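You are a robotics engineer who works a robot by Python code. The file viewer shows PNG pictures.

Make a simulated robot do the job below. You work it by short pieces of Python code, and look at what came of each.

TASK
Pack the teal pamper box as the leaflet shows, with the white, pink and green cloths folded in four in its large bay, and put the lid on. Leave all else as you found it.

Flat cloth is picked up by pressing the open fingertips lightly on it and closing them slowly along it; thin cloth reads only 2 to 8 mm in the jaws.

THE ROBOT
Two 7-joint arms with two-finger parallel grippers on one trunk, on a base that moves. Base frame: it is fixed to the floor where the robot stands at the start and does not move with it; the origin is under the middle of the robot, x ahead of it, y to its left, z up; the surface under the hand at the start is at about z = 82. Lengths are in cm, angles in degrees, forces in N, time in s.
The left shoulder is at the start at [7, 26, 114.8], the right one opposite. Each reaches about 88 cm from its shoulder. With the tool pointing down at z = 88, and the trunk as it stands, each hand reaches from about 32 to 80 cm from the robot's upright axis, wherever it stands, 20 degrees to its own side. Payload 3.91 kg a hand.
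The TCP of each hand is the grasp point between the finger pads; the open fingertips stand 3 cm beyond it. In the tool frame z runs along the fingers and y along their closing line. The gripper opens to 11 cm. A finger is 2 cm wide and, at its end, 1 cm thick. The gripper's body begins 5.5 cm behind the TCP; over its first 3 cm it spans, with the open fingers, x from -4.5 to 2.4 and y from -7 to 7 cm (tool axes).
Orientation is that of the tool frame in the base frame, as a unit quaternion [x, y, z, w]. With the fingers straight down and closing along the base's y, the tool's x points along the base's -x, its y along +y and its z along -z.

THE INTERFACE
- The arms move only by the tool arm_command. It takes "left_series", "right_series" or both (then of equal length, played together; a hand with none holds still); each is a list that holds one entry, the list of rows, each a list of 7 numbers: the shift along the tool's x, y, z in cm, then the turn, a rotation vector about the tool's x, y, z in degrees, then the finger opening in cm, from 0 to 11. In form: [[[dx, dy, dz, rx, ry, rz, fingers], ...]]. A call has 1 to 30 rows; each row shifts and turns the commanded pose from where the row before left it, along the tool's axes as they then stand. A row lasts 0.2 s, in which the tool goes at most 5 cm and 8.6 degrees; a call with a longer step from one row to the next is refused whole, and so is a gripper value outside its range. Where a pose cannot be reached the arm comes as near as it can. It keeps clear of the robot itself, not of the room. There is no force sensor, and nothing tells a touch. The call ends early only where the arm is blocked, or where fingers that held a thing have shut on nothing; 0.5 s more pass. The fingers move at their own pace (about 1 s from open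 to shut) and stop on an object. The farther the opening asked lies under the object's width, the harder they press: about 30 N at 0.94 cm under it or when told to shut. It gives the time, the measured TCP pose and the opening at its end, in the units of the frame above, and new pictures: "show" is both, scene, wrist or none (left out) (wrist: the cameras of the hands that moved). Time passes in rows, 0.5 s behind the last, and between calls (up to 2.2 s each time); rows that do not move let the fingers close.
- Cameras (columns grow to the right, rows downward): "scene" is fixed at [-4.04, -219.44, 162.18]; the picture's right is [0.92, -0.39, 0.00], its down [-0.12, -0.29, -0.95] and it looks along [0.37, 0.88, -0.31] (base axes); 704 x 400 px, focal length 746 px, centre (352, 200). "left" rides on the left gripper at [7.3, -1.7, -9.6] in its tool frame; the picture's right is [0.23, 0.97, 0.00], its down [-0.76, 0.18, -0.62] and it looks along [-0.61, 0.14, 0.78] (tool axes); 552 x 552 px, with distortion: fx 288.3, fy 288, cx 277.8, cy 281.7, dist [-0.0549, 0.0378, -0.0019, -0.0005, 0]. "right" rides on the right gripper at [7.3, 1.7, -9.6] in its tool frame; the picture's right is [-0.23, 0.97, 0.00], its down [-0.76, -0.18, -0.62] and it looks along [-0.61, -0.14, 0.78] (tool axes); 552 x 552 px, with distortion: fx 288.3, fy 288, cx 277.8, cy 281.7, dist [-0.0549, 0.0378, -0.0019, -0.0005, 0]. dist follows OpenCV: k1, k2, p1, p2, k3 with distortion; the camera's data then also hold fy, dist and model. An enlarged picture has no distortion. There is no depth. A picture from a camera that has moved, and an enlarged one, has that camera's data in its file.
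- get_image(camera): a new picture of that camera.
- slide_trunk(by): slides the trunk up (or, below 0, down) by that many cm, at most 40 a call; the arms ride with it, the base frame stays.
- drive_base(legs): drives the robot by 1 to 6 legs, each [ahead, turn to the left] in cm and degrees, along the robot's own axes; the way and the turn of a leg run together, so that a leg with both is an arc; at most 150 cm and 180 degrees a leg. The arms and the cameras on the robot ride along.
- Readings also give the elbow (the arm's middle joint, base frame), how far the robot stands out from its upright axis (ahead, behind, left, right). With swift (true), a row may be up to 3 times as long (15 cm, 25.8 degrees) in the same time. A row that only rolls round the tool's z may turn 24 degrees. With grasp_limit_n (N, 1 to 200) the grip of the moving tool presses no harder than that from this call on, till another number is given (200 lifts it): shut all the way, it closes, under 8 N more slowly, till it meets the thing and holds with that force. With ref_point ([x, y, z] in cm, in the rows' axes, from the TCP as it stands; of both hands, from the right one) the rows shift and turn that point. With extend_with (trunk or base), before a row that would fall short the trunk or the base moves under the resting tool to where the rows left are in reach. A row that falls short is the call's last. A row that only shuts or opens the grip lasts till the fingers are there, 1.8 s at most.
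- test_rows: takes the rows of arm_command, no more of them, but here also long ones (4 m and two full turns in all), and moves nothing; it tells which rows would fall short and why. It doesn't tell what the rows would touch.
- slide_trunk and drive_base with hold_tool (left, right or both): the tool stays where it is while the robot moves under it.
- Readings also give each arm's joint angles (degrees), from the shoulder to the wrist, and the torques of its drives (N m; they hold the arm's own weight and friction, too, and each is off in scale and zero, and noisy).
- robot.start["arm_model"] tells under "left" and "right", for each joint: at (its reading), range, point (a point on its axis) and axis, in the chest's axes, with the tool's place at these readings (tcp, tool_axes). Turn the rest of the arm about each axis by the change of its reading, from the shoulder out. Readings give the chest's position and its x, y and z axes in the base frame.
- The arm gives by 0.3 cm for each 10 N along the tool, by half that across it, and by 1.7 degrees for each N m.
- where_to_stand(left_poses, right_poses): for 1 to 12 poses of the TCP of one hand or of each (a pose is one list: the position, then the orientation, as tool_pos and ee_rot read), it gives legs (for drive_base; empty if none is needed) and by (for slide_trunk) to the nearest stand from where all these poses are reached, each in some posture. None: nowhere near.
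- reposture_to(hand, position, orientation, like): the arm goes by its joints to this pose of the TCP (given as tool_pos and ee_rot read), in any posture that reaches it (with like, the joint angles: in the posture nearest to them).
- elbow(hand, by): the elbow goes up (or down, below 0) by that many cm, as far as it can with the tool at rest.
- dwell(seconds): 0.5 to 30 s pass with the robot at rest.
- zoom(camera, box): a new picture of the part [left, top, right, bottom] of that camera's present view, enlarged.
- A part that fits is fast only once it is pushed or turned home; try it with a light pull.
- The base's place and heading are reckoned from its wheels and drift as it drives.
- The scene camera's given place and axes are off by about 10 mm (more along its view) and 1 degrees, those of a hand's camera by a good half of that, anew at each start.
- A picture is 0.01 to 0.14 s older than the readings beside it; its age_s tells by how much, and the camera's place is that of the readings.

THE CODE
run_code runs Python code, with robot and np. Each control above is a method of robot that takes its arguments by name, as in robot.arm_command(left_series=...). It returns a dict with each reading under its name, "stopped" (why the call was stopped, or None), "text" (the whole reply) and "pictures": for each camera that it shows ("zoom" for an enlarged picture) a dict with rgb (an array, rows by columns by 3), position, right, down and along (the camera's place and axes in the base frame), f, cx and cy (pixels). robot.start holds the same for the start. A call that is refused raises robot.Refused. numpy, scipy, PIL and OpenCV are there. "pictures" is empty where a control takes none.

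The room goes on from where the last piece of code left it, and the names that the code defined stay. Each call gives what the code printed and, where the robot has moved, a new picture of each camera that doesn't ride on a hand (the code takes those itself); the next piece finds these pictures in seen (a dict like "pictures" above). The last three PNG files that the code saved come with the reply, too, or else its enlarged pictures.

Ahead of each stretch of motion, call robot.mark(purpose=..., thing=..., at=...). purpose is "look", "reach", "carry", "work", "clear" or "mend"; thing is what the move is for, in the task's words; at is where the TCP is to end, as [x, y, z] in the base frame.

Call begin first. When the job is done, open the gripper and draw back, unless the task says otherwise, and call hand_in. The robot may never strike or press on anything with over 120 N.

Request:
begin()

```text
The code runs in /workdir/runs/start0.
t: 0.0
left_tool_pos: [42.76, 42.82, 111.54]
left_ee_rot: [0.0, 1.0, 0.001, -0.001]
left_finger_gap: 11.0
left_joint angles: [-18.4, 138.1, 23.9, 112.3, -67.3, 39.9, 139.0]
left_joint torques: [13.11, 10.67, 5.2, -4.42, 0.03, 0.13, 0.04]
left_elbow: [18.9, 50.3, 141.4]
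right_tool_pos: [44.03, -35.66, 112.36]
right_ee_rot: [0.002, 1.0, 0.001, 0.0]
right_finger_gap: 11.0
right_joint angles: [-27.4, 139.2, 43.1, 113.9, -73.4, 39.7, 150.0]
right_joint torques: [14.36, 6.72, 6.32, -3.78, 0.08, -0.04, 0.17]
right_elbow: [22.8, -49.1, 140.4]
trunk travel left (down, up): [-65.8, 28.2]
robot x, y, heading: [-0.03, -0.57, -0.0]
stands out: [49.0, 28.0, 59.0, 57.0]
chest position: [0.01, -0.0, 114.79]
chest axes: [[1.0, 0.0, -0.0001], [0.0, 1.0, 0.0], [0.0001, 0.0, 1.0]]
at 0 s; pictures: scene
```

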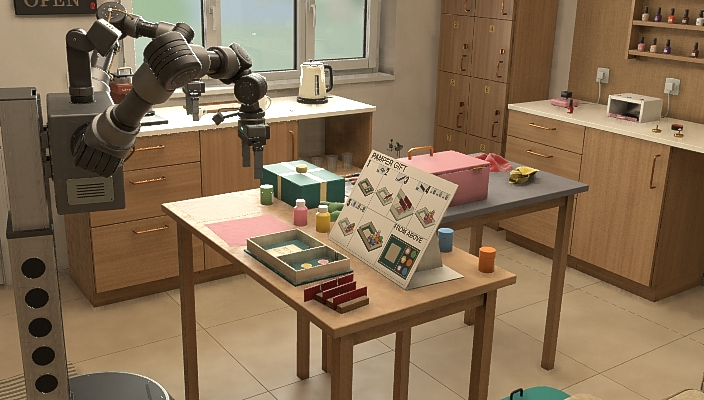

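```python
from PIL import Image
import cv2, json
print(robot.start.keys())
print(robot.start["arm_model"])
def save(p,name):
    Image.fromarray(p['rgb']).save(name)
def cam(c):
    r=robot.get_image(camera=c); return r['pictures'][c]
def zoom(c,box):
    r=robot.zoom(camera=c,box=box); return r['pictures']['zoom']
L0=cam('left'); R0=cam('right')
save(L0,'L0.png'); save(R0,'R0.png')
z=zoom('scene',[320,140,480,300]); save(z,'leaf.png')
print({k:v for k,v in L0.items() if k!='rgb'})
print({k:v for k,v in z.items() if k!='rgb'}, z['rgb'].shape)
```

```text
dict_keys(['stopped', 'text', 't', 'left_tool_pos', 'left_ee_rot', 'left_finger_gap', 'left_joint angles', 'left_joint torques', 'left_elbow', 'right_tool_pos', 'right_ee_rot', 'right_finger_gap', 'right_joint angles', 'right_joint torques', 'right_elbow', 'trunk travel left (down, up)', 'robot x, y, heading', 'stands out', 'chest position', 'chest axes', 'pictures', 'arm_model'])
{'left': {'at': [-18.43, 138.12, 23.94, 112.33, -67.3, 39.91, 138.98], 'range': [[-66.0, 170.0], [-23.0, 147.0], [-147.0, 147.0], [2.0, 144.0], [-84.0, 84.0], [-115.0, 115.0], [-172.0, 172.0]], 'point': [[6.98, 18.78, 0.01], [6.98, 26.01, 0.01], [9.66, 33.59, 8.03], [18.84, 50.34, 26.64], [39.02, 39.53, 21.71], [42.76, 42.8, 15.76], [42.75, 42.8, 10.26]], 'axis': [[0.0, -1.0, 0.0], [0.9487, 0.0, -0.316], [-0.2353, -0.6676, -0.7064], [0.1921, 0.6805, -0.7071], [-0.5797, -0.5027, -0.6413], [-0.6564, 0.7544, 0.002], [0.0017, -0.0012, 1.0]], 'slides': [False, False, False, False, False, False, False], 'tcp': [42.73, 42.82, -3.24], 'tool_axes': [[-1.0, -0.0002, 0.0017], [-0.0002, 1.0, 0.0012], [-0.0017, 0.0012, -1.0]]}, 'right': {'at': [-27.42, 139.18, 43.11, 113.95, -73.44, 39.7, 150.03], 'range': [[-66.0, 170.0], [-23.0, 147.0], [-147.0, 147.0],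 [2.0, 144.0], [-84.0, 84.0], [-115.0, 115.0], [-172.0, 172.0]], 'point': [[6.98, -18.78, 0.01], [6.98, -26.02, 0.01], [10.94, -33.44, 7.63], [22.82, -49.15, 25.62], [39.7, -33.22, 22.55], [43.99, -35.7, 16.58], [44.0, -35.69, 11.08]], 'axis': [[0.0, -1.0, 0.0], [-0.8877, 0.0, 0.4604], [0.3484, -0.6536, 0.6718], [-0.3869, 0.5525, 0.7382], [0.665, -0.3875, 0.6385], [0.5021, 0.8648, 0.0019], [0.0007, 0.0018, -1.0]], 'slides': [False, False, False, False, False, False, False], 'tcp': [44.0, -35.66, -2.42], 'tool_axes': [[-1.0, 0.0028, -0.0007], [0.0028, 1.0, 0.0018], [0.0007, 0.0018, -1.0]]}}
{'position': array([ 35.52,  41.1 , 121.13]), 'right': array([-0.2256,  0.9742,  0.0012]), 'down': array([0.7633, 0.1759, 0.6216]), 'along': array([ 0.6055,  0.1412, -0.7833]), 'f': 288.3, 'cx': 277.8, 'cy': 281.7, 'fy': 288.0, 'dist': array([-0.0549,  0.0378, -0.0019, -0.0005,  0.    ]), 'model': 'radial', 'age_s': 0.051}
{'position': array([  -4.04, -219.44,  162.18]), 'right': array([ 0.9212, -0.3891,  0.    ]), 'down': array([-0.121 , -0.2866, -0.9504]), 'along': array([ 0.3698,  0.8755, -0.3111]), 'f': 1866.0, 'cx': 232.0, 'cy': 150.0, 'age_s': 0.118} (400, 704, 3)
at 0 s; pictures: L0.png, R0.png, leaf.png
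```

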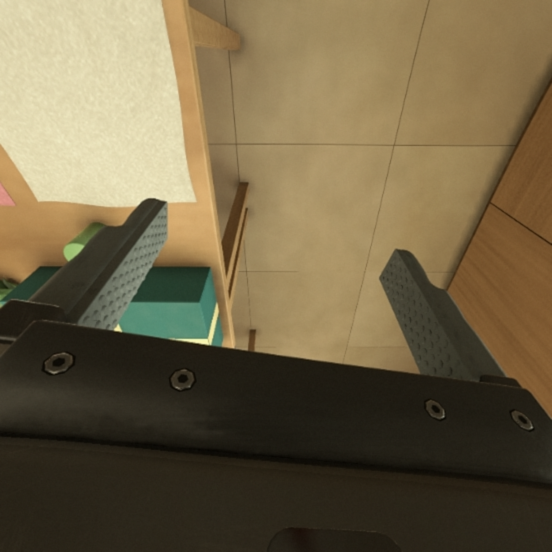

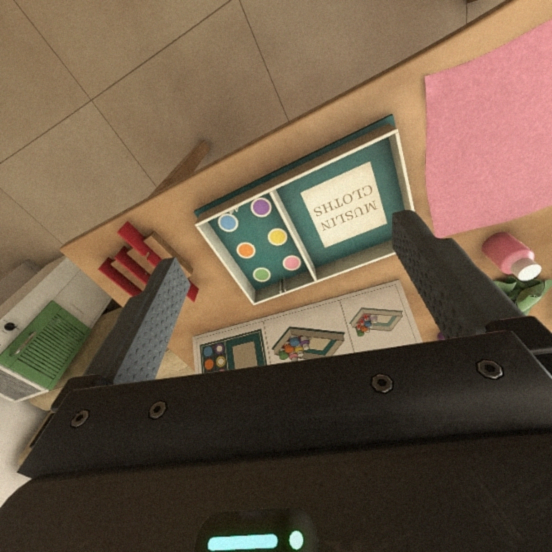

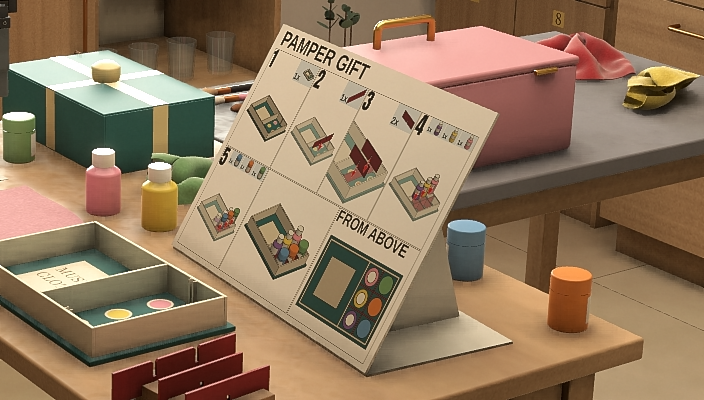

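```python
def zs(c,box,name,scale=1.5):
    z=zoom(c,box); im=Image.fromarray(z['rgb']); im=im.resize((int(im.width*scale),int(im.height*scale)),Image.LANCZOS); im.save(name); return z
z1=zs('scene',[345,155,455,217],'a.png',2)
z2=zs('scene',[335,195,445,257],'b.png',2)
z3=zs('scene',[345,225,455,287],'c.png',2)
```

```text
at 0 s; pictures: a.png, b.png, c.png
```

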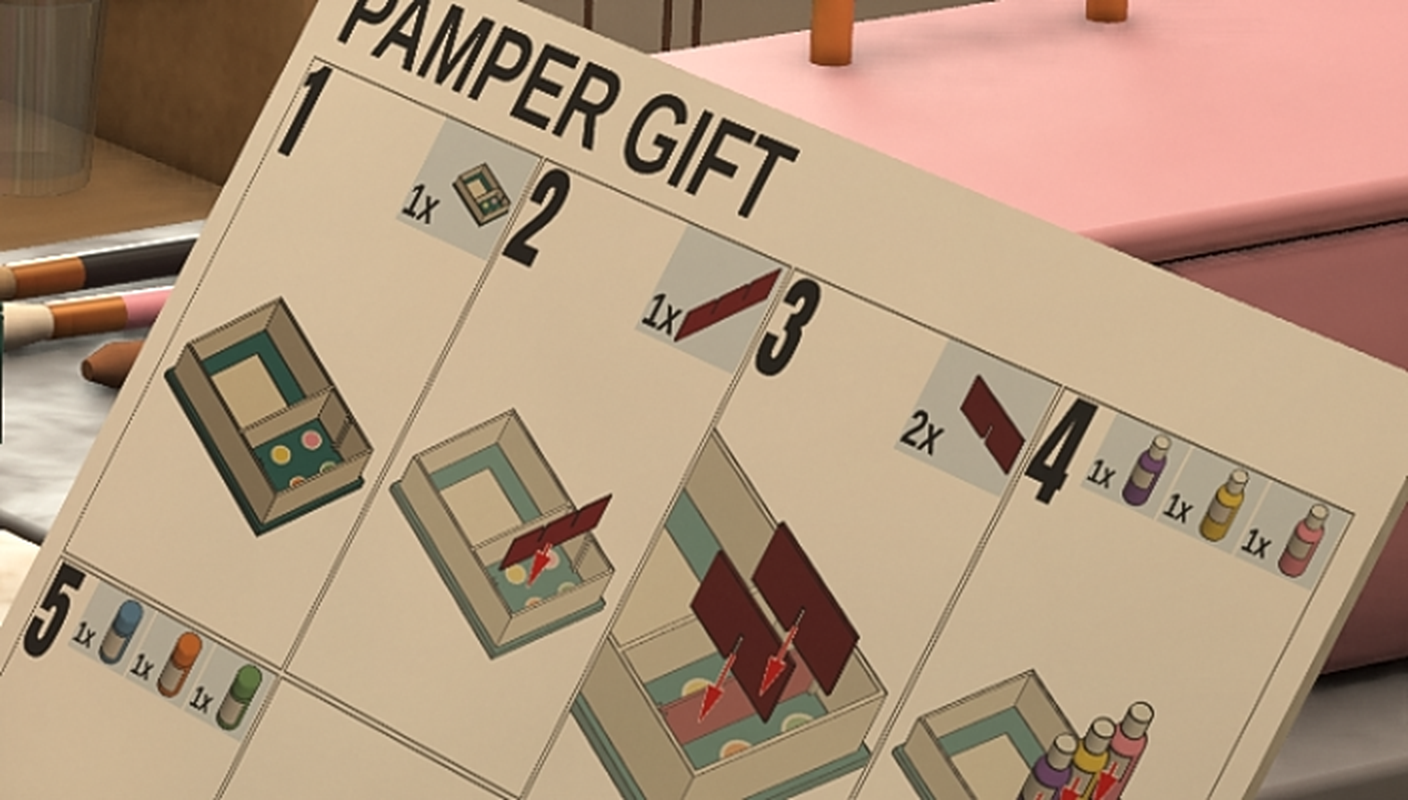

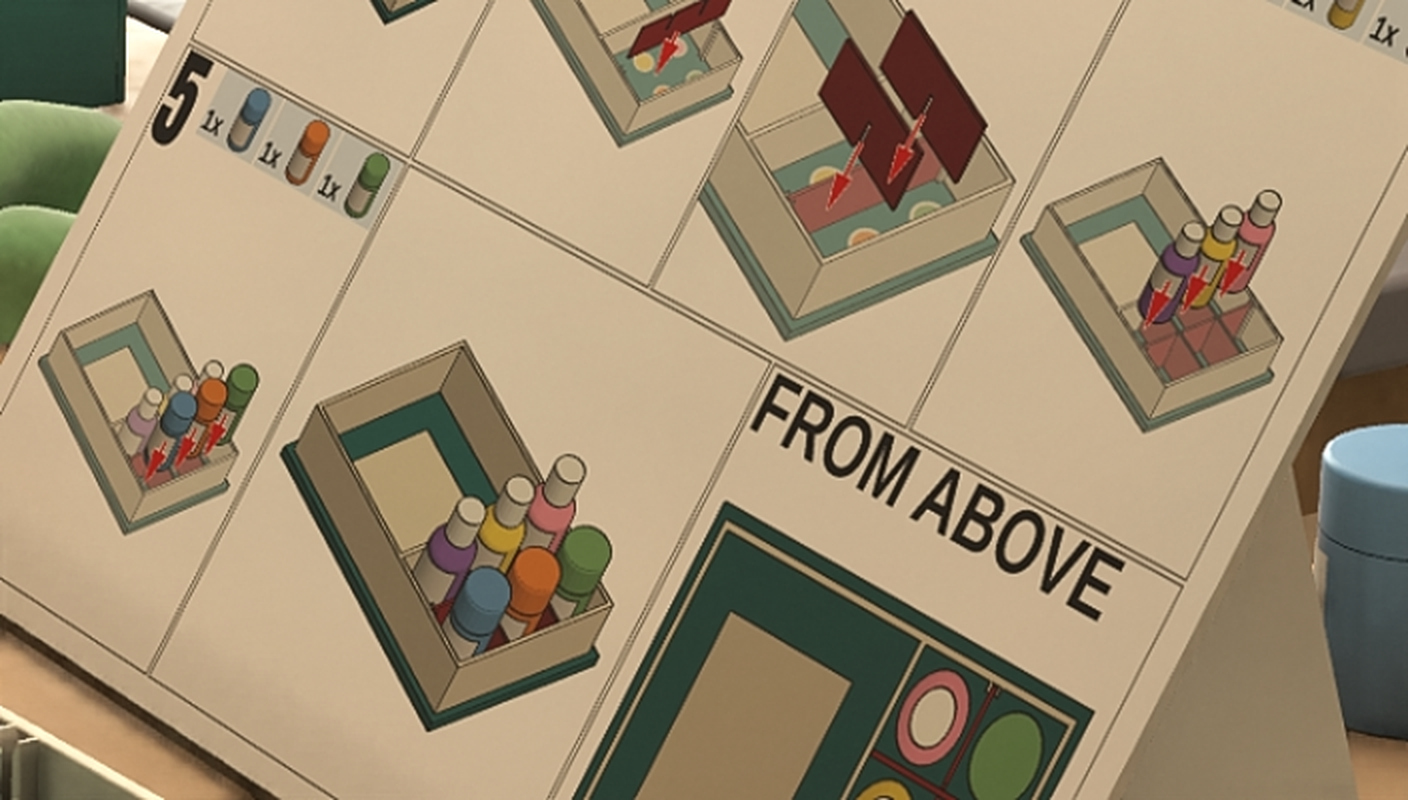

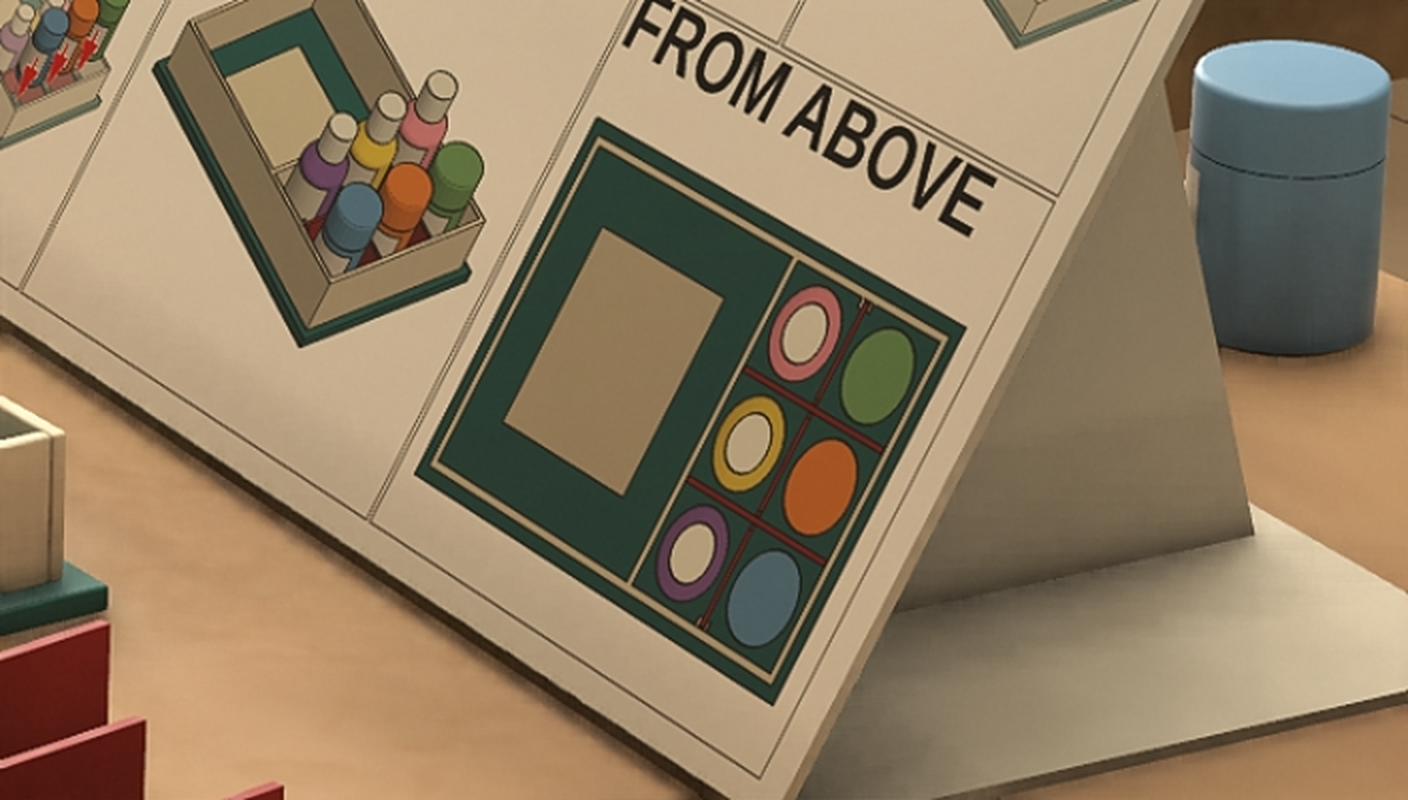

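```python
z4=zs('scene',[240,225,380,315],'a.png',2)
z5=zs('scene',[160,150,370,265],'b.png',2)
z6=zs('right',[80,100,420,380],'c.png',2)
```

```text
at 0 s; pictures: a.png, b.png, c.png
```

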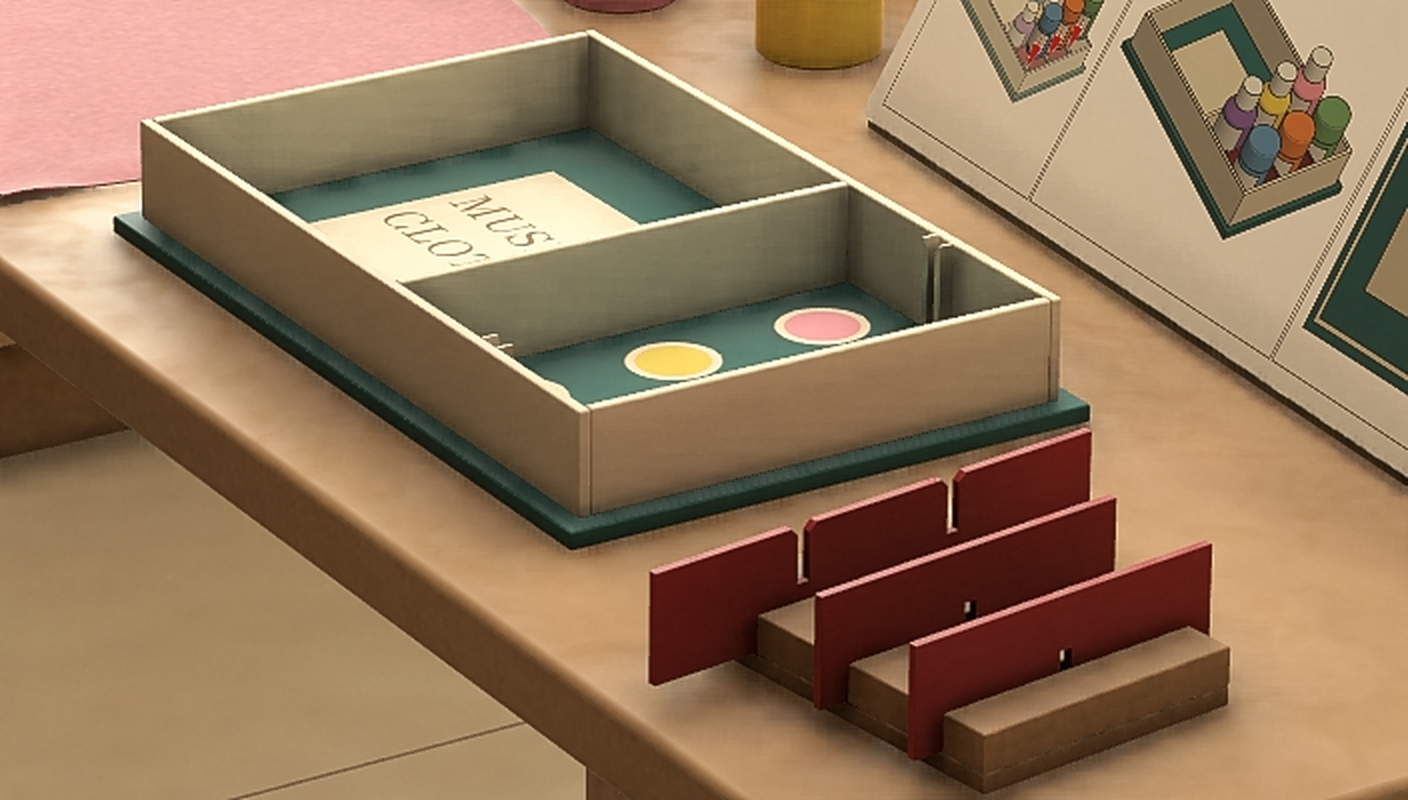

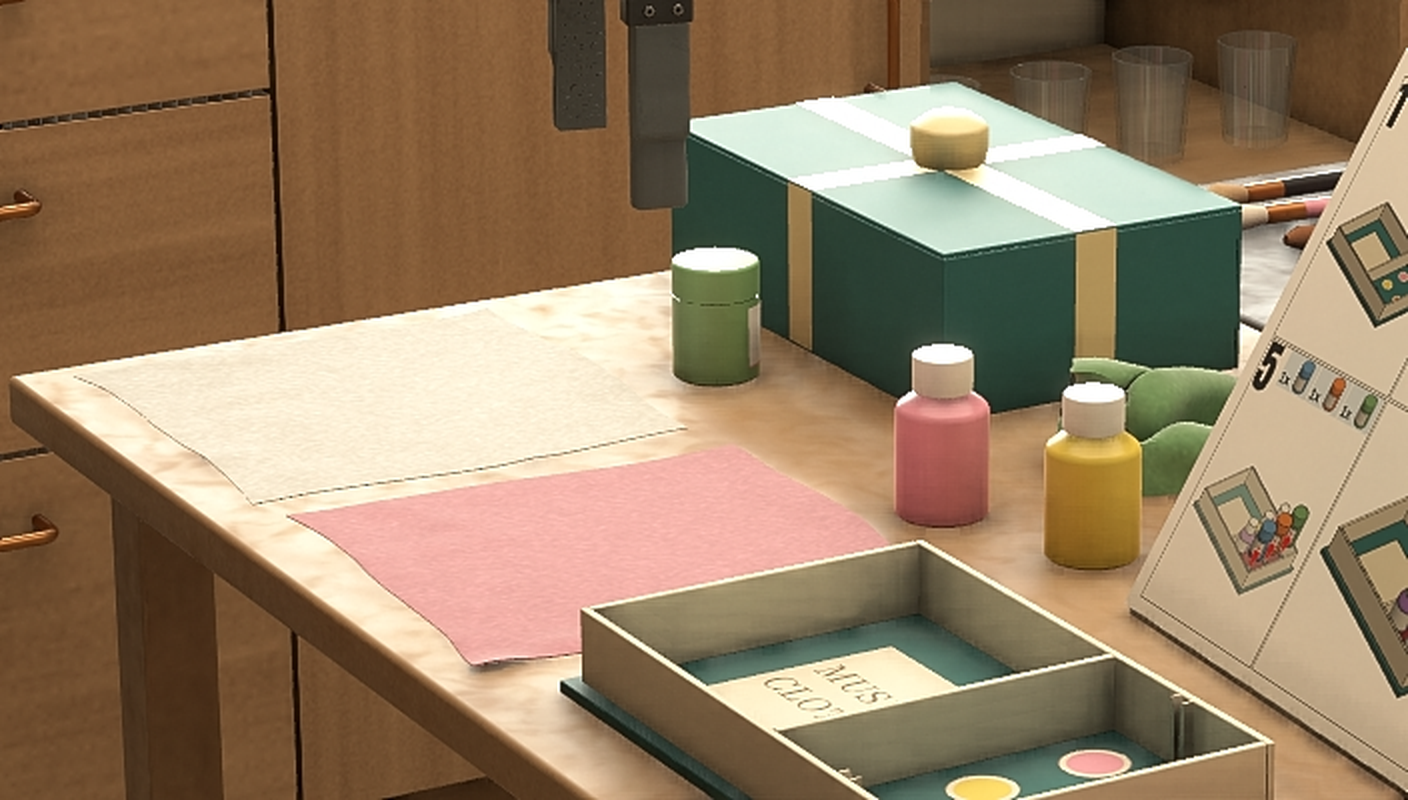

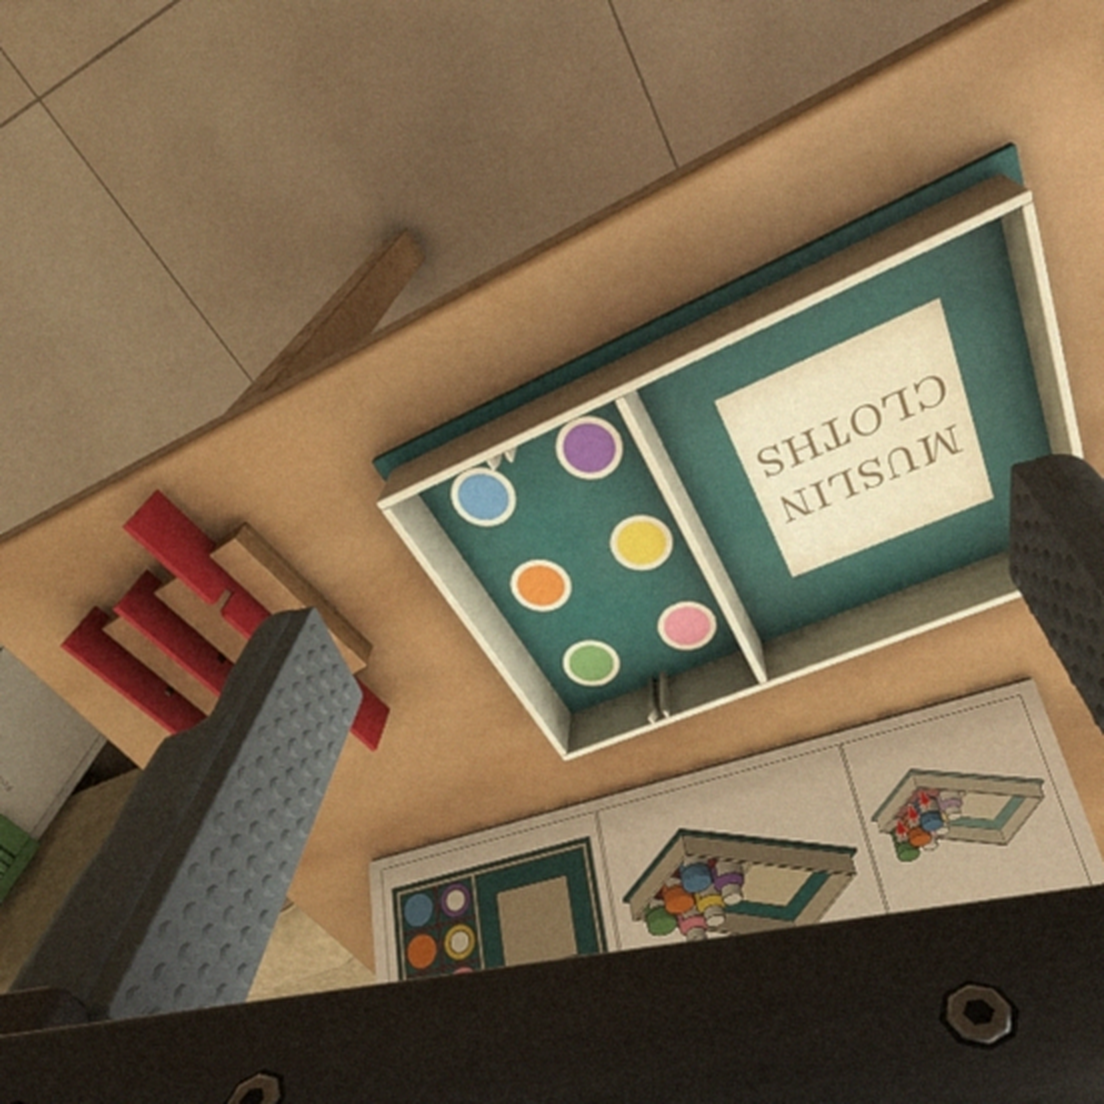

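```python
from scipy.spatial.transform import Rotation as Rot
from scipy.optimize import least_squares
np.set_printoptions(precision=2,suppress=True,linewidth=160)
def ray(p,u,v):
    if 'dist' in p and p.get('dist') is not None:
        K=np.array([[p['f'],0,p['cx']],[0,p['fy'],p['cy']],[0,0,1.]])
        x,y=cv2.undistortPoints(np.array([[[u,v]]],float),K,np.array(p['dist'],float))[0,0]
    else:
        x=(u-p['cx'])/p['f']; y=(v-p['cy'])/p.get('fy',p['f'])
    d=np.array(p['along'])+x*np.array(p['right'])+y*np.array(p['down'])
    return np.array(p['position'],float), d/np.linalg.norm(d)
def hit(p,u,v,z=82.):
    o,d=ray(p,u,v); return o+d*(z-o[2])/d[2]
def proj(p,X):
    X=np.atleast_2d(np.array(X,float))-p['position']
    c=np.stack([X@p['right'],X@p['down'],X@p['along']],1)
    x=c[:,0]/c[:,2]; y=c[:,1]/c[:,2]
    if 'dist' in p and p.get('dist') is not None:
        k1,k2,p1,p2,k3=p['dist']; r2=x*x+y*y; s=1+k1*r2+k2*r2**2+k3*r2**3
        x,y=x*s+2*p1*x*y+p2*(r2+2*x*x), y*s+p1*(r2+2*y*y)+2*p2*x*y
    return np.stack([p['cx']+p['f']*x,p['cy']+p.get('fy',p['f'])*y],1)
def tri(*obs):
    A=np.zeros((3,3)); b=np.zeros(3); rs=[]
    for p,u,v in obs:
        o,d=ray(p,u,v); M=np.eye(3)-np.outer(d,d); A+=M; b+=M@o; rs.append((o,M))
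    X=np.linalg.solve(A,b); return X,[round(float(np.linalg.norm(M@(X-o))),2) for o,M in rs]
def ortho(p,x0,x1,y0,y1,z,res=10):
    # picture: up=+x, left=+y
    xs=np.arange(x1,x0,-1/res); ys=np.arange(y1,y0,-1/res)
    Y,X=np.meshgrid(ys,xs); P=np.stack([X.ravel(),Y.ravel(),np.full(X.size,z)],1)
    uv=proj(p,P).astype(np.float32)
    bad=((P-p['position'])@p['along'])/np.linalg.norm(P-p['position'],axis=1)<0.5
    uv[bad]=-10
    im=cv2.remap(p['rgb'],uv[:,0].reshape(X.shape),uv[:,1].reshape(X.shape),cv2.INTER_CUBIC)
    return im
def grid(im,x0,x1,y0,y1,res,step=5):
    im=im.copy()
    for x in np.arange(np.ceil(x0/step)*step,x1,step):
        r=int(round((x1-x)*res)); ov=im.copy(); cv2.line(ov,(0,r),(im.shape[1],r),(0,0,255),1); im=cv2.addWeighted(ov,.35,im,.65,0); cv2.putText(im,'%g'%x,(2,r-2),0,.4,(255,255,0),1)
    for y in np.arange(np.ceil(y0/step)*step,y1,step):
        c=int(round((y1-y)*res)); ov=im.copy(); cv2.line(ov,(c,0),(c,im.shape[0]),(0,0,255),1); im=cv2.addWeighted(ov,.35,im,.65,0); cv2.putText(im,'%g'%y,(c+2,12),0,.4,(255,255,0),1)
    return im
def og(p,x0,x1,y0,y1,z,name,res=10,step=5):
    Image.fromarray(grid(ortho(p,x0,x1,y0,y1,z,res),x0,x1,y0,y1,res,step)).save(name)
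S0=zoom('scene',[150,130,530,346])
og(S0,20,110,-80,60,82,'a.png',9)
og(R0,20,110,-80,60,82,'b.png',9)
og(L0,20,110,-80,60,82,'c.png',9)
```

```text
at 0 s; pictures: a.png, b.png, c.png
```

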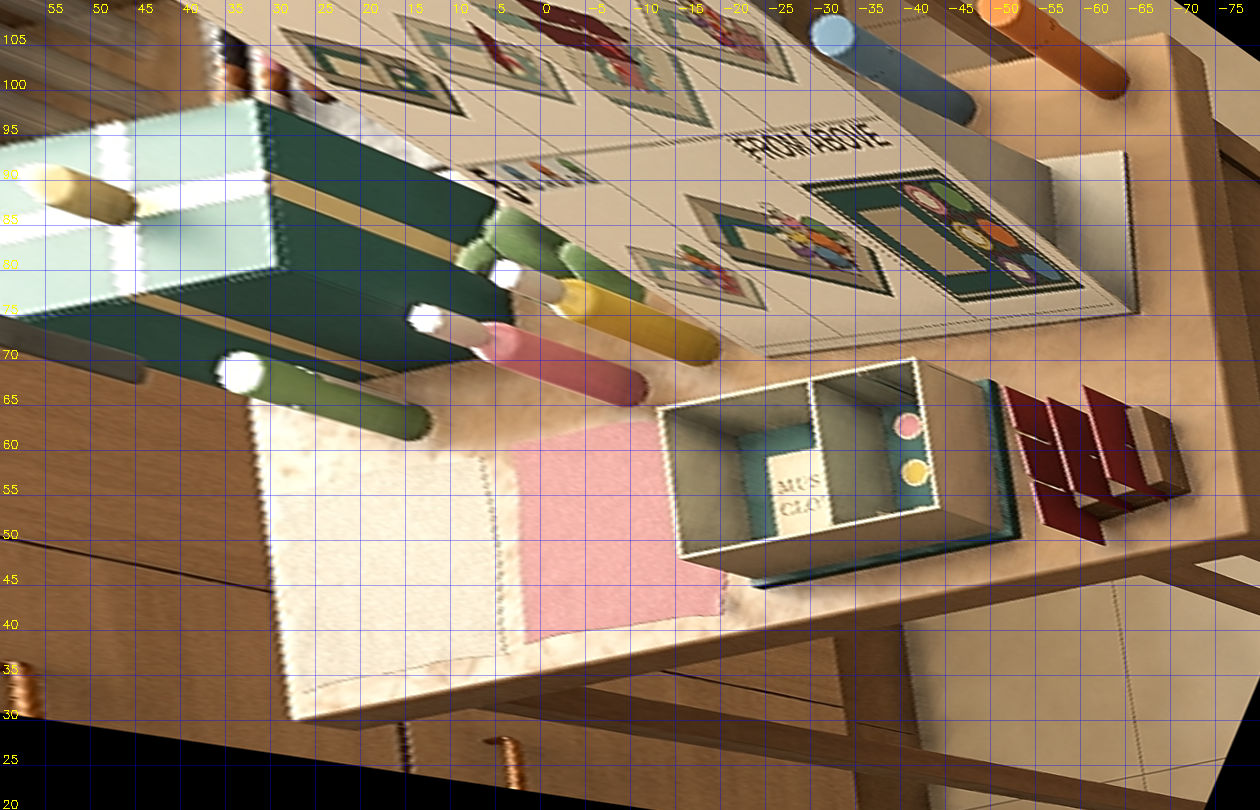

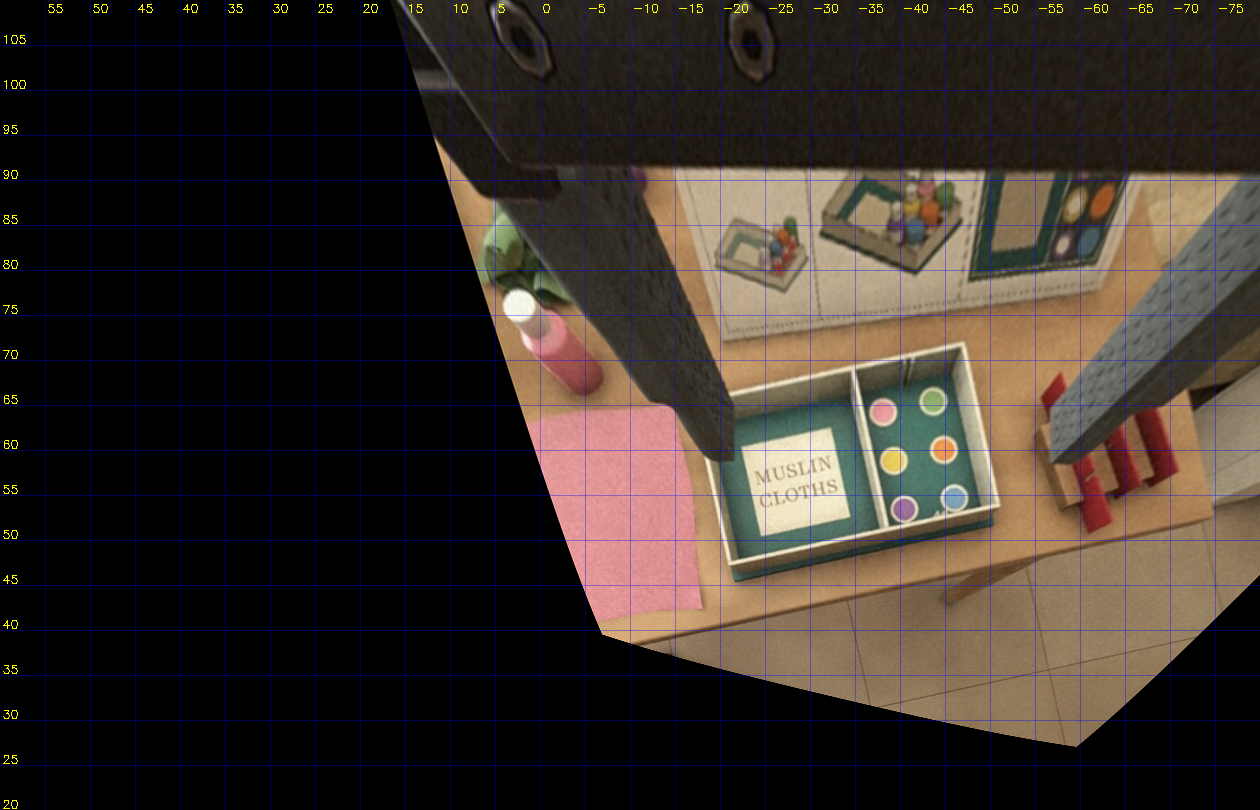

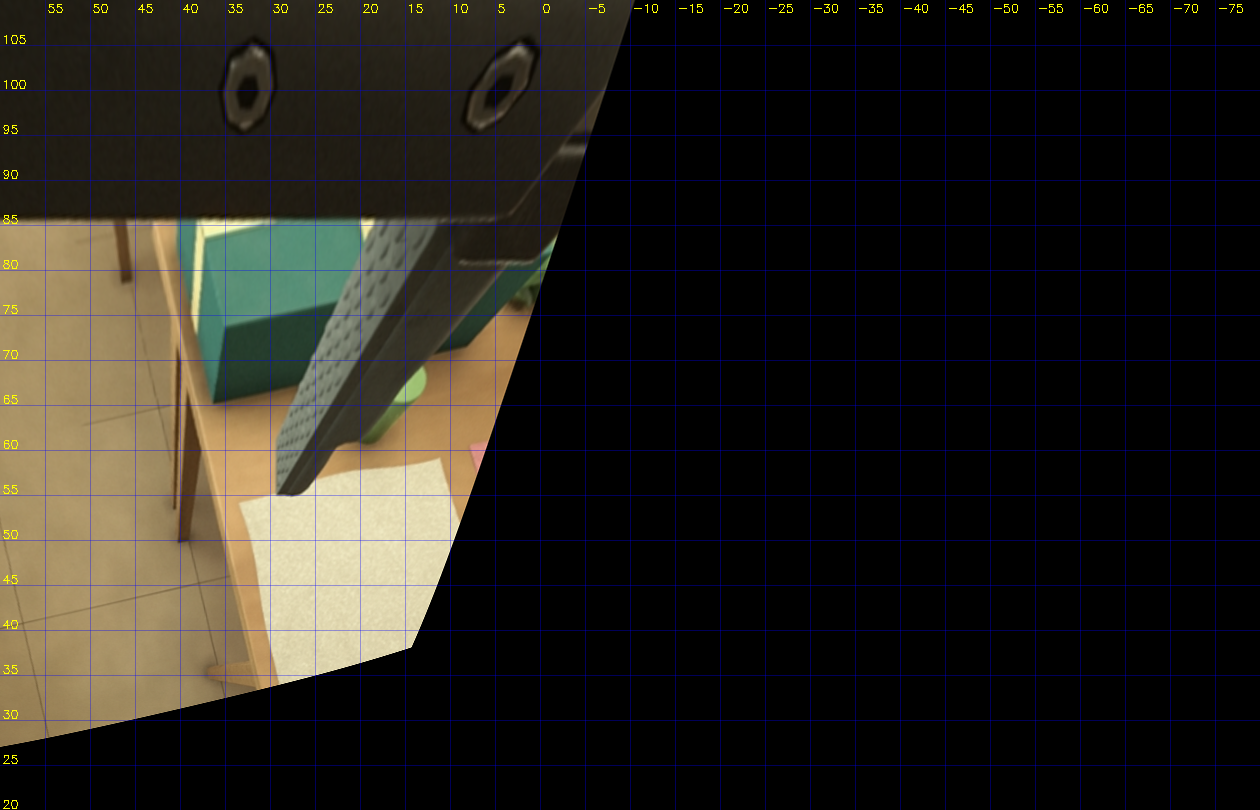

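```python
z7=zs('scene',[350,130,540,300],'a.png',2)
z8=zs('scene',[0,0,400,400],'b.png',2)
z9=zs('right',[400,200,552,352],'c.png',1.5)
AM=robot.start['arm_model']
def fk(h,q):
    m=AM[h]; R=np.eye(3); t=np.zeros(3); pts=[]
    for i in range(7):
        p=np.array(m['point'][i]); a=np.array(m['axis'][i]); a=a/np.linalg.norm(a)
        pts.append(R@p+t)
        Ri=Rot.from_rotvec(a*np.radians(q[i]-m['at'][i])).as_matrix()
        t=R@(p-Ri@p)+t; R=R@Ri
    return R@np.array(m['tcp'])+t, R@np.array(m['tool_axes']).T, np.array(pts)
for h in ('left','right'):
    P=np.array(AM[h]['point']); print(np.linalg.norm(np.diff(P,axis=0),axis=1)); print(fk(h,np.zeros(7)))
print(robot.start['text'])
```

```text
[ 7.23 11.36 26.67 23.42  7.75  5.5 ]
(array([  7.01,  26.01, -87.8 ]), array([[-1., -0.,  0.],
       [ 0.,  1., -0.],
       [-0., -0., -1.]]), array([[  6.98,  18.78,   0.01],
       [  6.98,  26.01,   0.01],
       [  6.99,  26.01, -11.35],
       [ 10.09,  26.01, -37.83],
       [  6.99,  26.  , -61.05],
       [  6.99,  26.  , -68.8 ],
       [  7.  ,  26.01, -74.3 ]]))
[ 7.24 11.35 26.68 23.41  7.76  5.5 ]
(array([  6.99, -26.02, -87.8 ]), array([[-1., -0., -0.],
       [-0.,  1.,  0.],
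       [ 0., -0., -1.]]), array([[  6.98, -18.78,   0.01],
       [  6.98, -26.02,   0.01],
       [  6.99, -26.02, -11.34],
       [ 10.1 , -26.02, -37.83],
       [  7.  , -26.03, -61.04],
       [  7.  , -26.03, -68.8 ],
       [  7.  , -26.03, -74.3 ]]))
t: 0.0
left_tool_pos: [42.76, 42.82, 111.54]
left_ee_rot: [0.0, 1.0, 0.001, -0.001]
left_finger_gap: 11.0
left_joint angles: [-18.4, 138.1, 23.9, 112.3, -67.3, 39.9, 139.0]
left_joint torques: [13.11, 10.67, 5.2, -4.42, 0.03, 0.13, 0.04]
left_elbow: [18.9, 50.3, 141.4]
right_tool_pos: [44.03, -35.66, 112.36]
right_ee_rot: [0.002, 1.0, 0.001, 0.0]
right_finger_gap: 11.0
right_joint angles: [-27.4, 139.2, 43.1, 113.9, -73.4, 39.7, 150.0]
right_joint torques: [14.36, 6.72, 6.32, -3.78, 0.08, -0.04, 0.17]
right_elbow: [22.8, -49.1, 140.4]
trunk travel left (down, up): [-65.8, 28.2]
robot x, y, heading: [-0.03, -0.57, -0.0]
stands out: [49.0, 28.0, 59.0, 57.0]
chest position: [0.01, -0.0, 114.79]
chest axes: [[1.0, 0.0, -0.0001], [0.0, 1.0, 0.0], [0.0001, 0.0, 1.0]]
at 0 s; pictures: a.png, b.png, c.png
```

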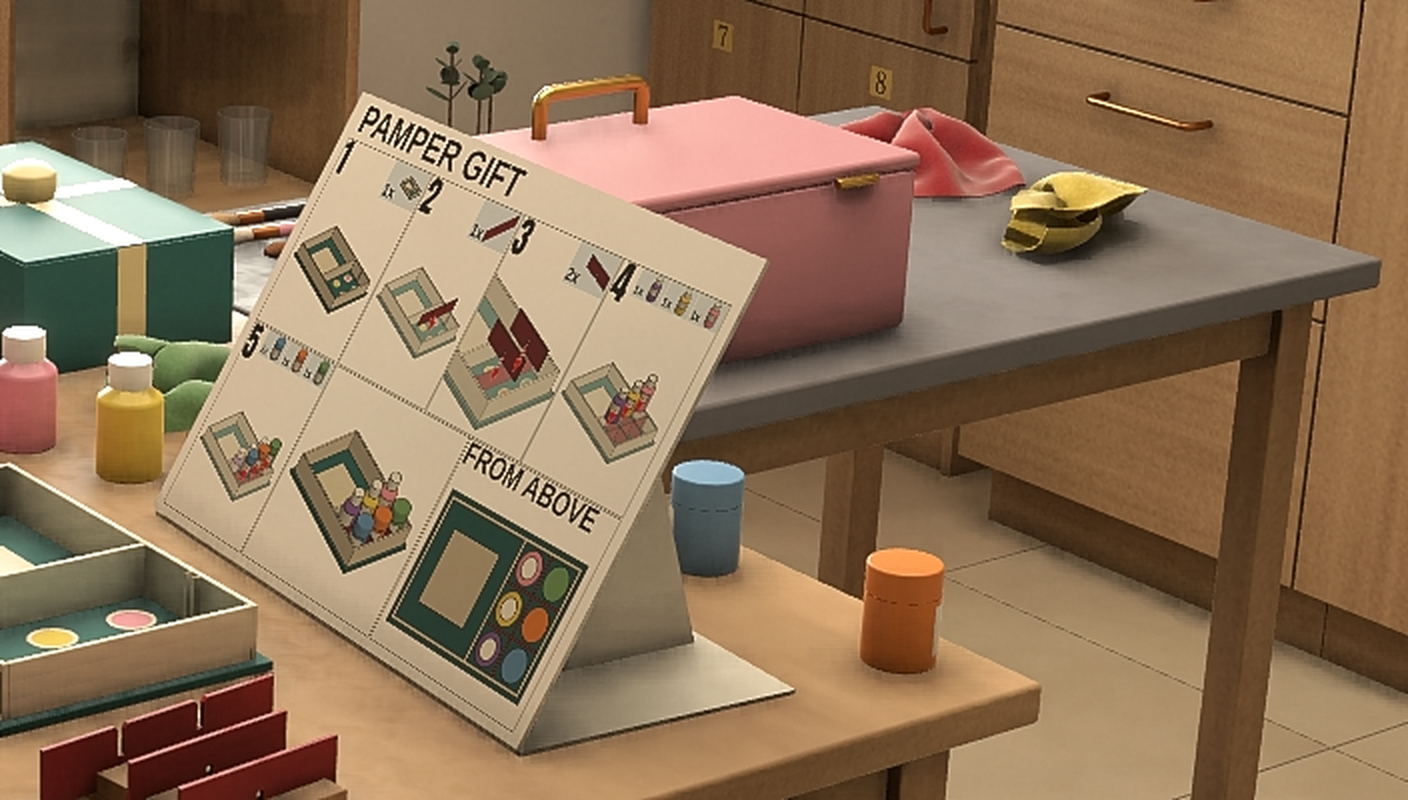

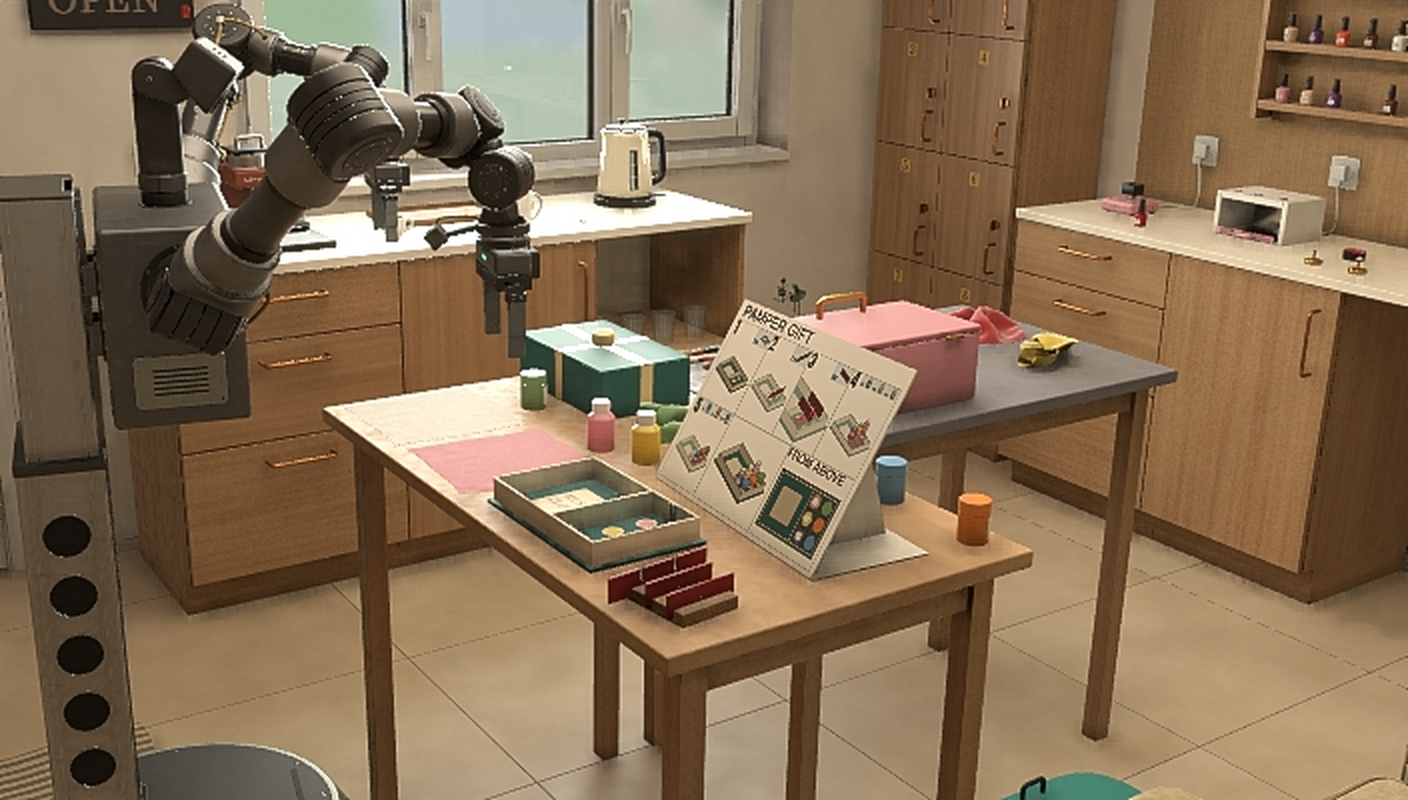

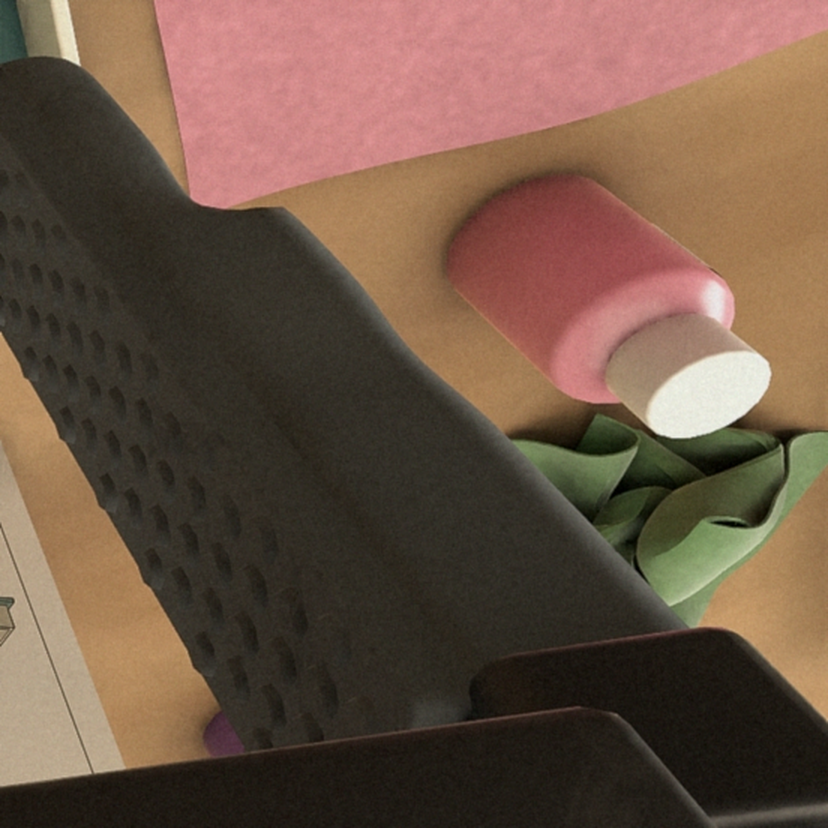

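```python
def P2(p,u,v,s): return (p,(u+0.5)/s-0.5,(v+0.5)/s-0.5)
BL=hit(*P2(z7,157,515,2)); BR=hit(*P2(z7,520,755,2)); print(BL,BR,np.linalg.norm(BL-BR))
e=(BR-BL)/np.linalg.norm(BR-BL)
for B,(u,v) in ((BL,(362,93)),(BR,(768,260))):
    o,d=ray(*P2(z7,u,v,2)); t=((B-o)@e)/(d@e); print('top',o+t*d)
for n,(u,v),(ut,vt) in (('blue',(706,564),(707,474)),('orange',(899,657),(905,563)),('yellow',(130,470),(130,358)),('pink',(25,441),(25,331))):
    b=hit(*P2(z7,u,v,2)); o,d=ray(*P2(z7,ut,vt,2)); t=np.linalg.norm(b[:2]-o[:2])/np.linalg.norm(d[:2]); print(n,b,o+t*d)
print('table corners',hit(*P2(z7,1041,686,2)), hit(*P2(z8,668,658,2)),hit(*P2(z8,325,408,2)))
print('stand',hit(*P2(z7,794,692,2)))
# box corners
sc={'FL':(144,121),'BLt':(591,32),'BRt':(1059,298),'FRt':(584,409),'ydot':(673,360),'pdot':(822,326),'baseFL':(113,218),'baseFR':(573,533)}
rc={'FL':(1031,193),'BRt':(566,759),'FRt':(378,505),'ydot':(641,542),'pdot':(687,625),'baseFL':(1015,146),'baseFR':(374,462)}
for k in rc: print(k,tri(P2(z4,*sc[k],2),P2(z6,*rc[k],2)))
```

```text
[ 70.24 -25.74  82.  ] [ 75.28 -66.5   82.  ] 41.07966244686065
top [ 85.05 -23.91 107.56]
top [ 90.38 -64.64 107.4 ]
blue [ 98.08 -46.47  82.  ] [ 97.94 -46.39  87.84]
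orange [101.16 -63.18  82.  ] [101.17 -63.18  87.78]
yellow [ 71.56 -17.45  82.  ] [ 71.65 -17.48  89.73]
pink [67.06 -9.51 82.  ] [67.22 -9.56 89.74]
table corners [106.27 -69.75  82.  ] [ 51.05 -78.41  82.  ] [30.23 27.54 82.  ]
stand [ 93.09 -65.07  82.  ]
FL (array([ 46.61, -21.62,  84.36]), [0.11, 0.11])
BRt (array([ 69.07, -46.05,  84.35]), [0.66, 0.66])
FRt (array([ 52.36, -49.78,  84.69]), [0.39, 0.39])
ydot (array([ 58.81, -39.28,  81.1 ]), [0.46, 0.46])
pdot (array([ 64.27, -38.07,  80.98]), [0.55, 0.55])
baseFL (array([ 45.61, -21.13,  80.95]), [0.18, 0.18])
baseFR (array([ 51.7 , -50.55,  81.17]), [0.42, 0.42])
at 0 s; pictures: none, as the robot has not moved
```

```python
def Rdown(yaw,lean=0,side=0):
    # yaw: heading of tool -x (camera looks that way); lean>0: fingers point ahead along that heading
    return (Rot.from_euler('z',yaw,degrees=True)*Rot.from_euler('y',-lean,degrees=True)*Rot.from_euler('x',side,degrees=True)).as_matrix()@np.diag([-1.,1,-1])
def ik(h,p,R,stand,q0,w=0.02,elb=0):
    bx,by,th,cz=stand; Rb=Rot.from_euler('z',th,degrees=True).as_matrix(); c=np.array([bx,by,cz])
    pl=Rb.T@(np.array(p)-c); Rl=Rb.T@R
    rg=np.array(AM[h]['range'])
    def f(q):
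        a,B,pts=fk(h,q)
        return np.r_[a-pl,20*Rot.from_matrix(B@Rl.T).as_rotvec(),w*0.1*(q-q0),elb*(60-pts[3][2])]
    s=least_squares(f,np.clip(q0,rg[:,0]+3.1,rg[:,1]-3.1),bounds=(rg[:,0]+3,rg[:,1]-3))
    a,B,pts=fk(h,s.x)
    return s.x,np.linalg.norm(s.fun[:6]),pts@Rb.T+c
def segd(a,b,c,d):
    t=np.linspace(0,1,40)[:,None]; A=a+(b-a)*t; C=c+(d-c)*t
    return np.min(np.linalg.norm(A[:,None]-C[None],axis=2))
LT=(np.array([86.3,-20,107.5]),np.array([91.7,-61,107.5]))
qR=np.array(AM['right']['at']); qL=np.array(AM['left']['at'])
for stand in [(28,-28,12,132),(30,-30,12,128),(25,-33,25,128),(22,-28,12,125),(33,-30,12,132)]:
    print('stand',stand)
    for n,h,p,yaw in [('rack','right',(59,-59,88),12),('cell','right',(59,-42,88),12),('bluecell','right',(54.5,-46,89),12),('blue','right',(99,-43,89),-33),('orange','right',(102,-60,89),-33),('purple','left',(88,-12,91),12),('purcell','left',(53.5,-40,91),12),('greencell','left',(65.4,-43.6,89),-33)]:
        q,e,pts=ik(h,p,Rdown(yaw),stand,qR if h=='right' else qL)
        print(' ',n,q.round(0),round(e,2),'elbow',pts[3].round(0),'clr',round(segd(pts[3],pts[5],*LT),1))
```

```text
stand (28, -28, 12, 132)
  rack [-63. 111.  -0. 138. -20. -29. 126.] 6.25 elbow [ 61. -84. 135.] clr 33.7
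  cell [-63. 144.  12. 141. -14. -15. 160.] 14.29 elbow [ 73. -67. 143.] clr 26.7
  bluecell [-63. 144.   4. 141. -11. -13. 155.] 13.52 elbow [ 73. -68. 143.] clr 27.5
  blue [-63. 144.  21.  99. -18.   7. 169.] 19.47 elbow [ 73. -67. 144.] clr 11.8
  orange [-63. 140.  12.  89. -18.  12. 169.] 15.31 elbow [ 72. -69. 143.] clr 11.4
  purple [-63. 144.  38. 116. -19.  -1. 163.] 26.55 elbow [ 54.  25. 144.] clr 37.2
  purcell [-63. 144.  39. 141. -12.   1. 169.] 38.19 elbow [ 54.  25. 144.] clr 39.9
  greencell [-63. 144.  46. 141. -15.  -6. 136.] 42.05 elbow [ 54.  25. 145.] clr 39.5
stand (30, -30, 12, 128)
  rack [-63. 123.  -1. 141. -19. -26. 137.] 5.4 elbow [ 68. -81. 134.] clr 30.2
  cell [-63. 144.  18. 141. -18. -10. 164.] 13.38 elbow [ 75. -69. 140.] clr 23.3
  bluecell [-63. 144.  10. 141. -15.  -8. 160.] 13.32 elbow [ 75. -69. 139.] clr 24.1
  blue [-63. 144.  26.  99. -22.   9. 169.] 17.42 elbow [ 75. -69. 140.] clr 8.9
  orange [-63. 142.  16.  88. -24.  16. 169.] 12.19 elbow [ 75. -70. 139.] clr 9.0
  purple [-63. 144.  40. 116. -23.   1. 164.] 22.31 elbow [ 56.  23. 140.] clr 33.0
  purcell [-63. 144.  41. 141. -13.   3. 169.] 35.05 elbow [ 56.  23. 140.] clr 35.6
  greencell [-63. 144.  49. 141. -17.  -4. 138.] 38.24 elbow [ 56.  23. 141.] clr 35.1
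stand (25, -33, 25, 128)
  rack [-63. 112.  -2. 141. -24. -31. 142.] 3.41 elbow [ 70. -80. 132.] clr 29.5
  cell [-63. 144.  10. 141. -13. -16. 169.] 10.46 elbow [ 78. -61. 139.] clr 23.3
  bluecell [-63. 144.   5. 141. -13. -11. 169.] 11.18 elbow [ 78. -61. 139.] clr 23.5
  blue [-63. 137.  22.  91. -28.  15. 169.] 15.09 elbow [ 77. -65. 138.] clr 8.6
  orange [-63. 128.  16.  83. -29.  17. 169.] 9.71 elbow [ 75. -71. 136.] clr 7.7
  purple [-63. 144.  46. 116. -19.   0. 154.] 32.79 elbow [ 38.  24. 141.] clr 43.6
  purcell [-63. 144.  48. 141. -17.   3. 169.] 36.98 elbow [ 38.  24. 141.] clr 46.3
  greencell [-63. 144.  51. 141. -16.  -3. 127.] 43.0 elbow [ 38.  24. 141.] clr 46.0
stand (22, -28, 12, 125)
  rack [-63. 142.  -0. 138. -17. -24. 153.] 0.49 elbow [ 67. -69. 136.] clr 31.3
  cell [-63. 144.  24. 140. -27. -15. 169.] 8.15 elbow [ 67. -67. 137.] clr 29.1
  bluecell [-63. 144.  18. 141. -25. -14. 166.] 6.9 elbow [ 67. -67. 137.] clr 30.2
  blue [-63. 144.  29.  89. -27.  13. 169.] 17.68 elbow [ 67. -66. 137.] clr 9.8
  orange [-63. 144.  17.  78. -25.  20. 169.] 13.8 elbow [ 67. -67. 136.] clr 8.9
  purple [-63. 144.  44. 111. -22.   3. 163.] 25.93 elbow [ 48.  25. 138.] clr 37.0
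  purcell [-63. 144.  47. 141. -14.  -2. 169.] 34.83 elbow [ 48.  25. 138.] clr 41.4
  greencell [-63. 144.  53. 138. -18.  -4. 138.] 39.6 elbow [ 48.  25. 138.] clr 39.8
stand (33, -30, 12, 132)
  rack [-63.  92.  -1. 141. -22. -35. 110.] 7.24 elbow [ 56. -90. 130.] clr 35.4
  cell [-63. 144.  11. 141. -13. -10. 160.] 17.1 elbow [ 78. -69. 143.] clr 22.3
  bluecell [-63. 144.   4. 141. -10.  -7. 155.] 16.99 elbow [ 78. -70. 143.] clr 23.1
  blue [-63. 144.  20. 104. -16.   4. 169.] 18.86 elbow [ 78. -69. 144.] clr 10.5
  orange [-63. 139.  12.  94. -18.  10. 169.] 13.62 elbow [ 77. -72. 142.] clr 10.7
  purple [-63. 144.  36. 119. -20.  -1. 164.] 23.25 elbow [ 59.  23. 144.] clr 33.7
  purcell [-63. 144.  37. 141. -12.   4. 169.] 37.32 elbow [ 59.  23. 144.] clr 35.5
  greencell [-63. 144.  44. 141. -16.  -3. 136.] 40.1 elbow [ 59.  23. 145.] clr 35.0
at 0 s; pictures: none, as the robot has not moved
```

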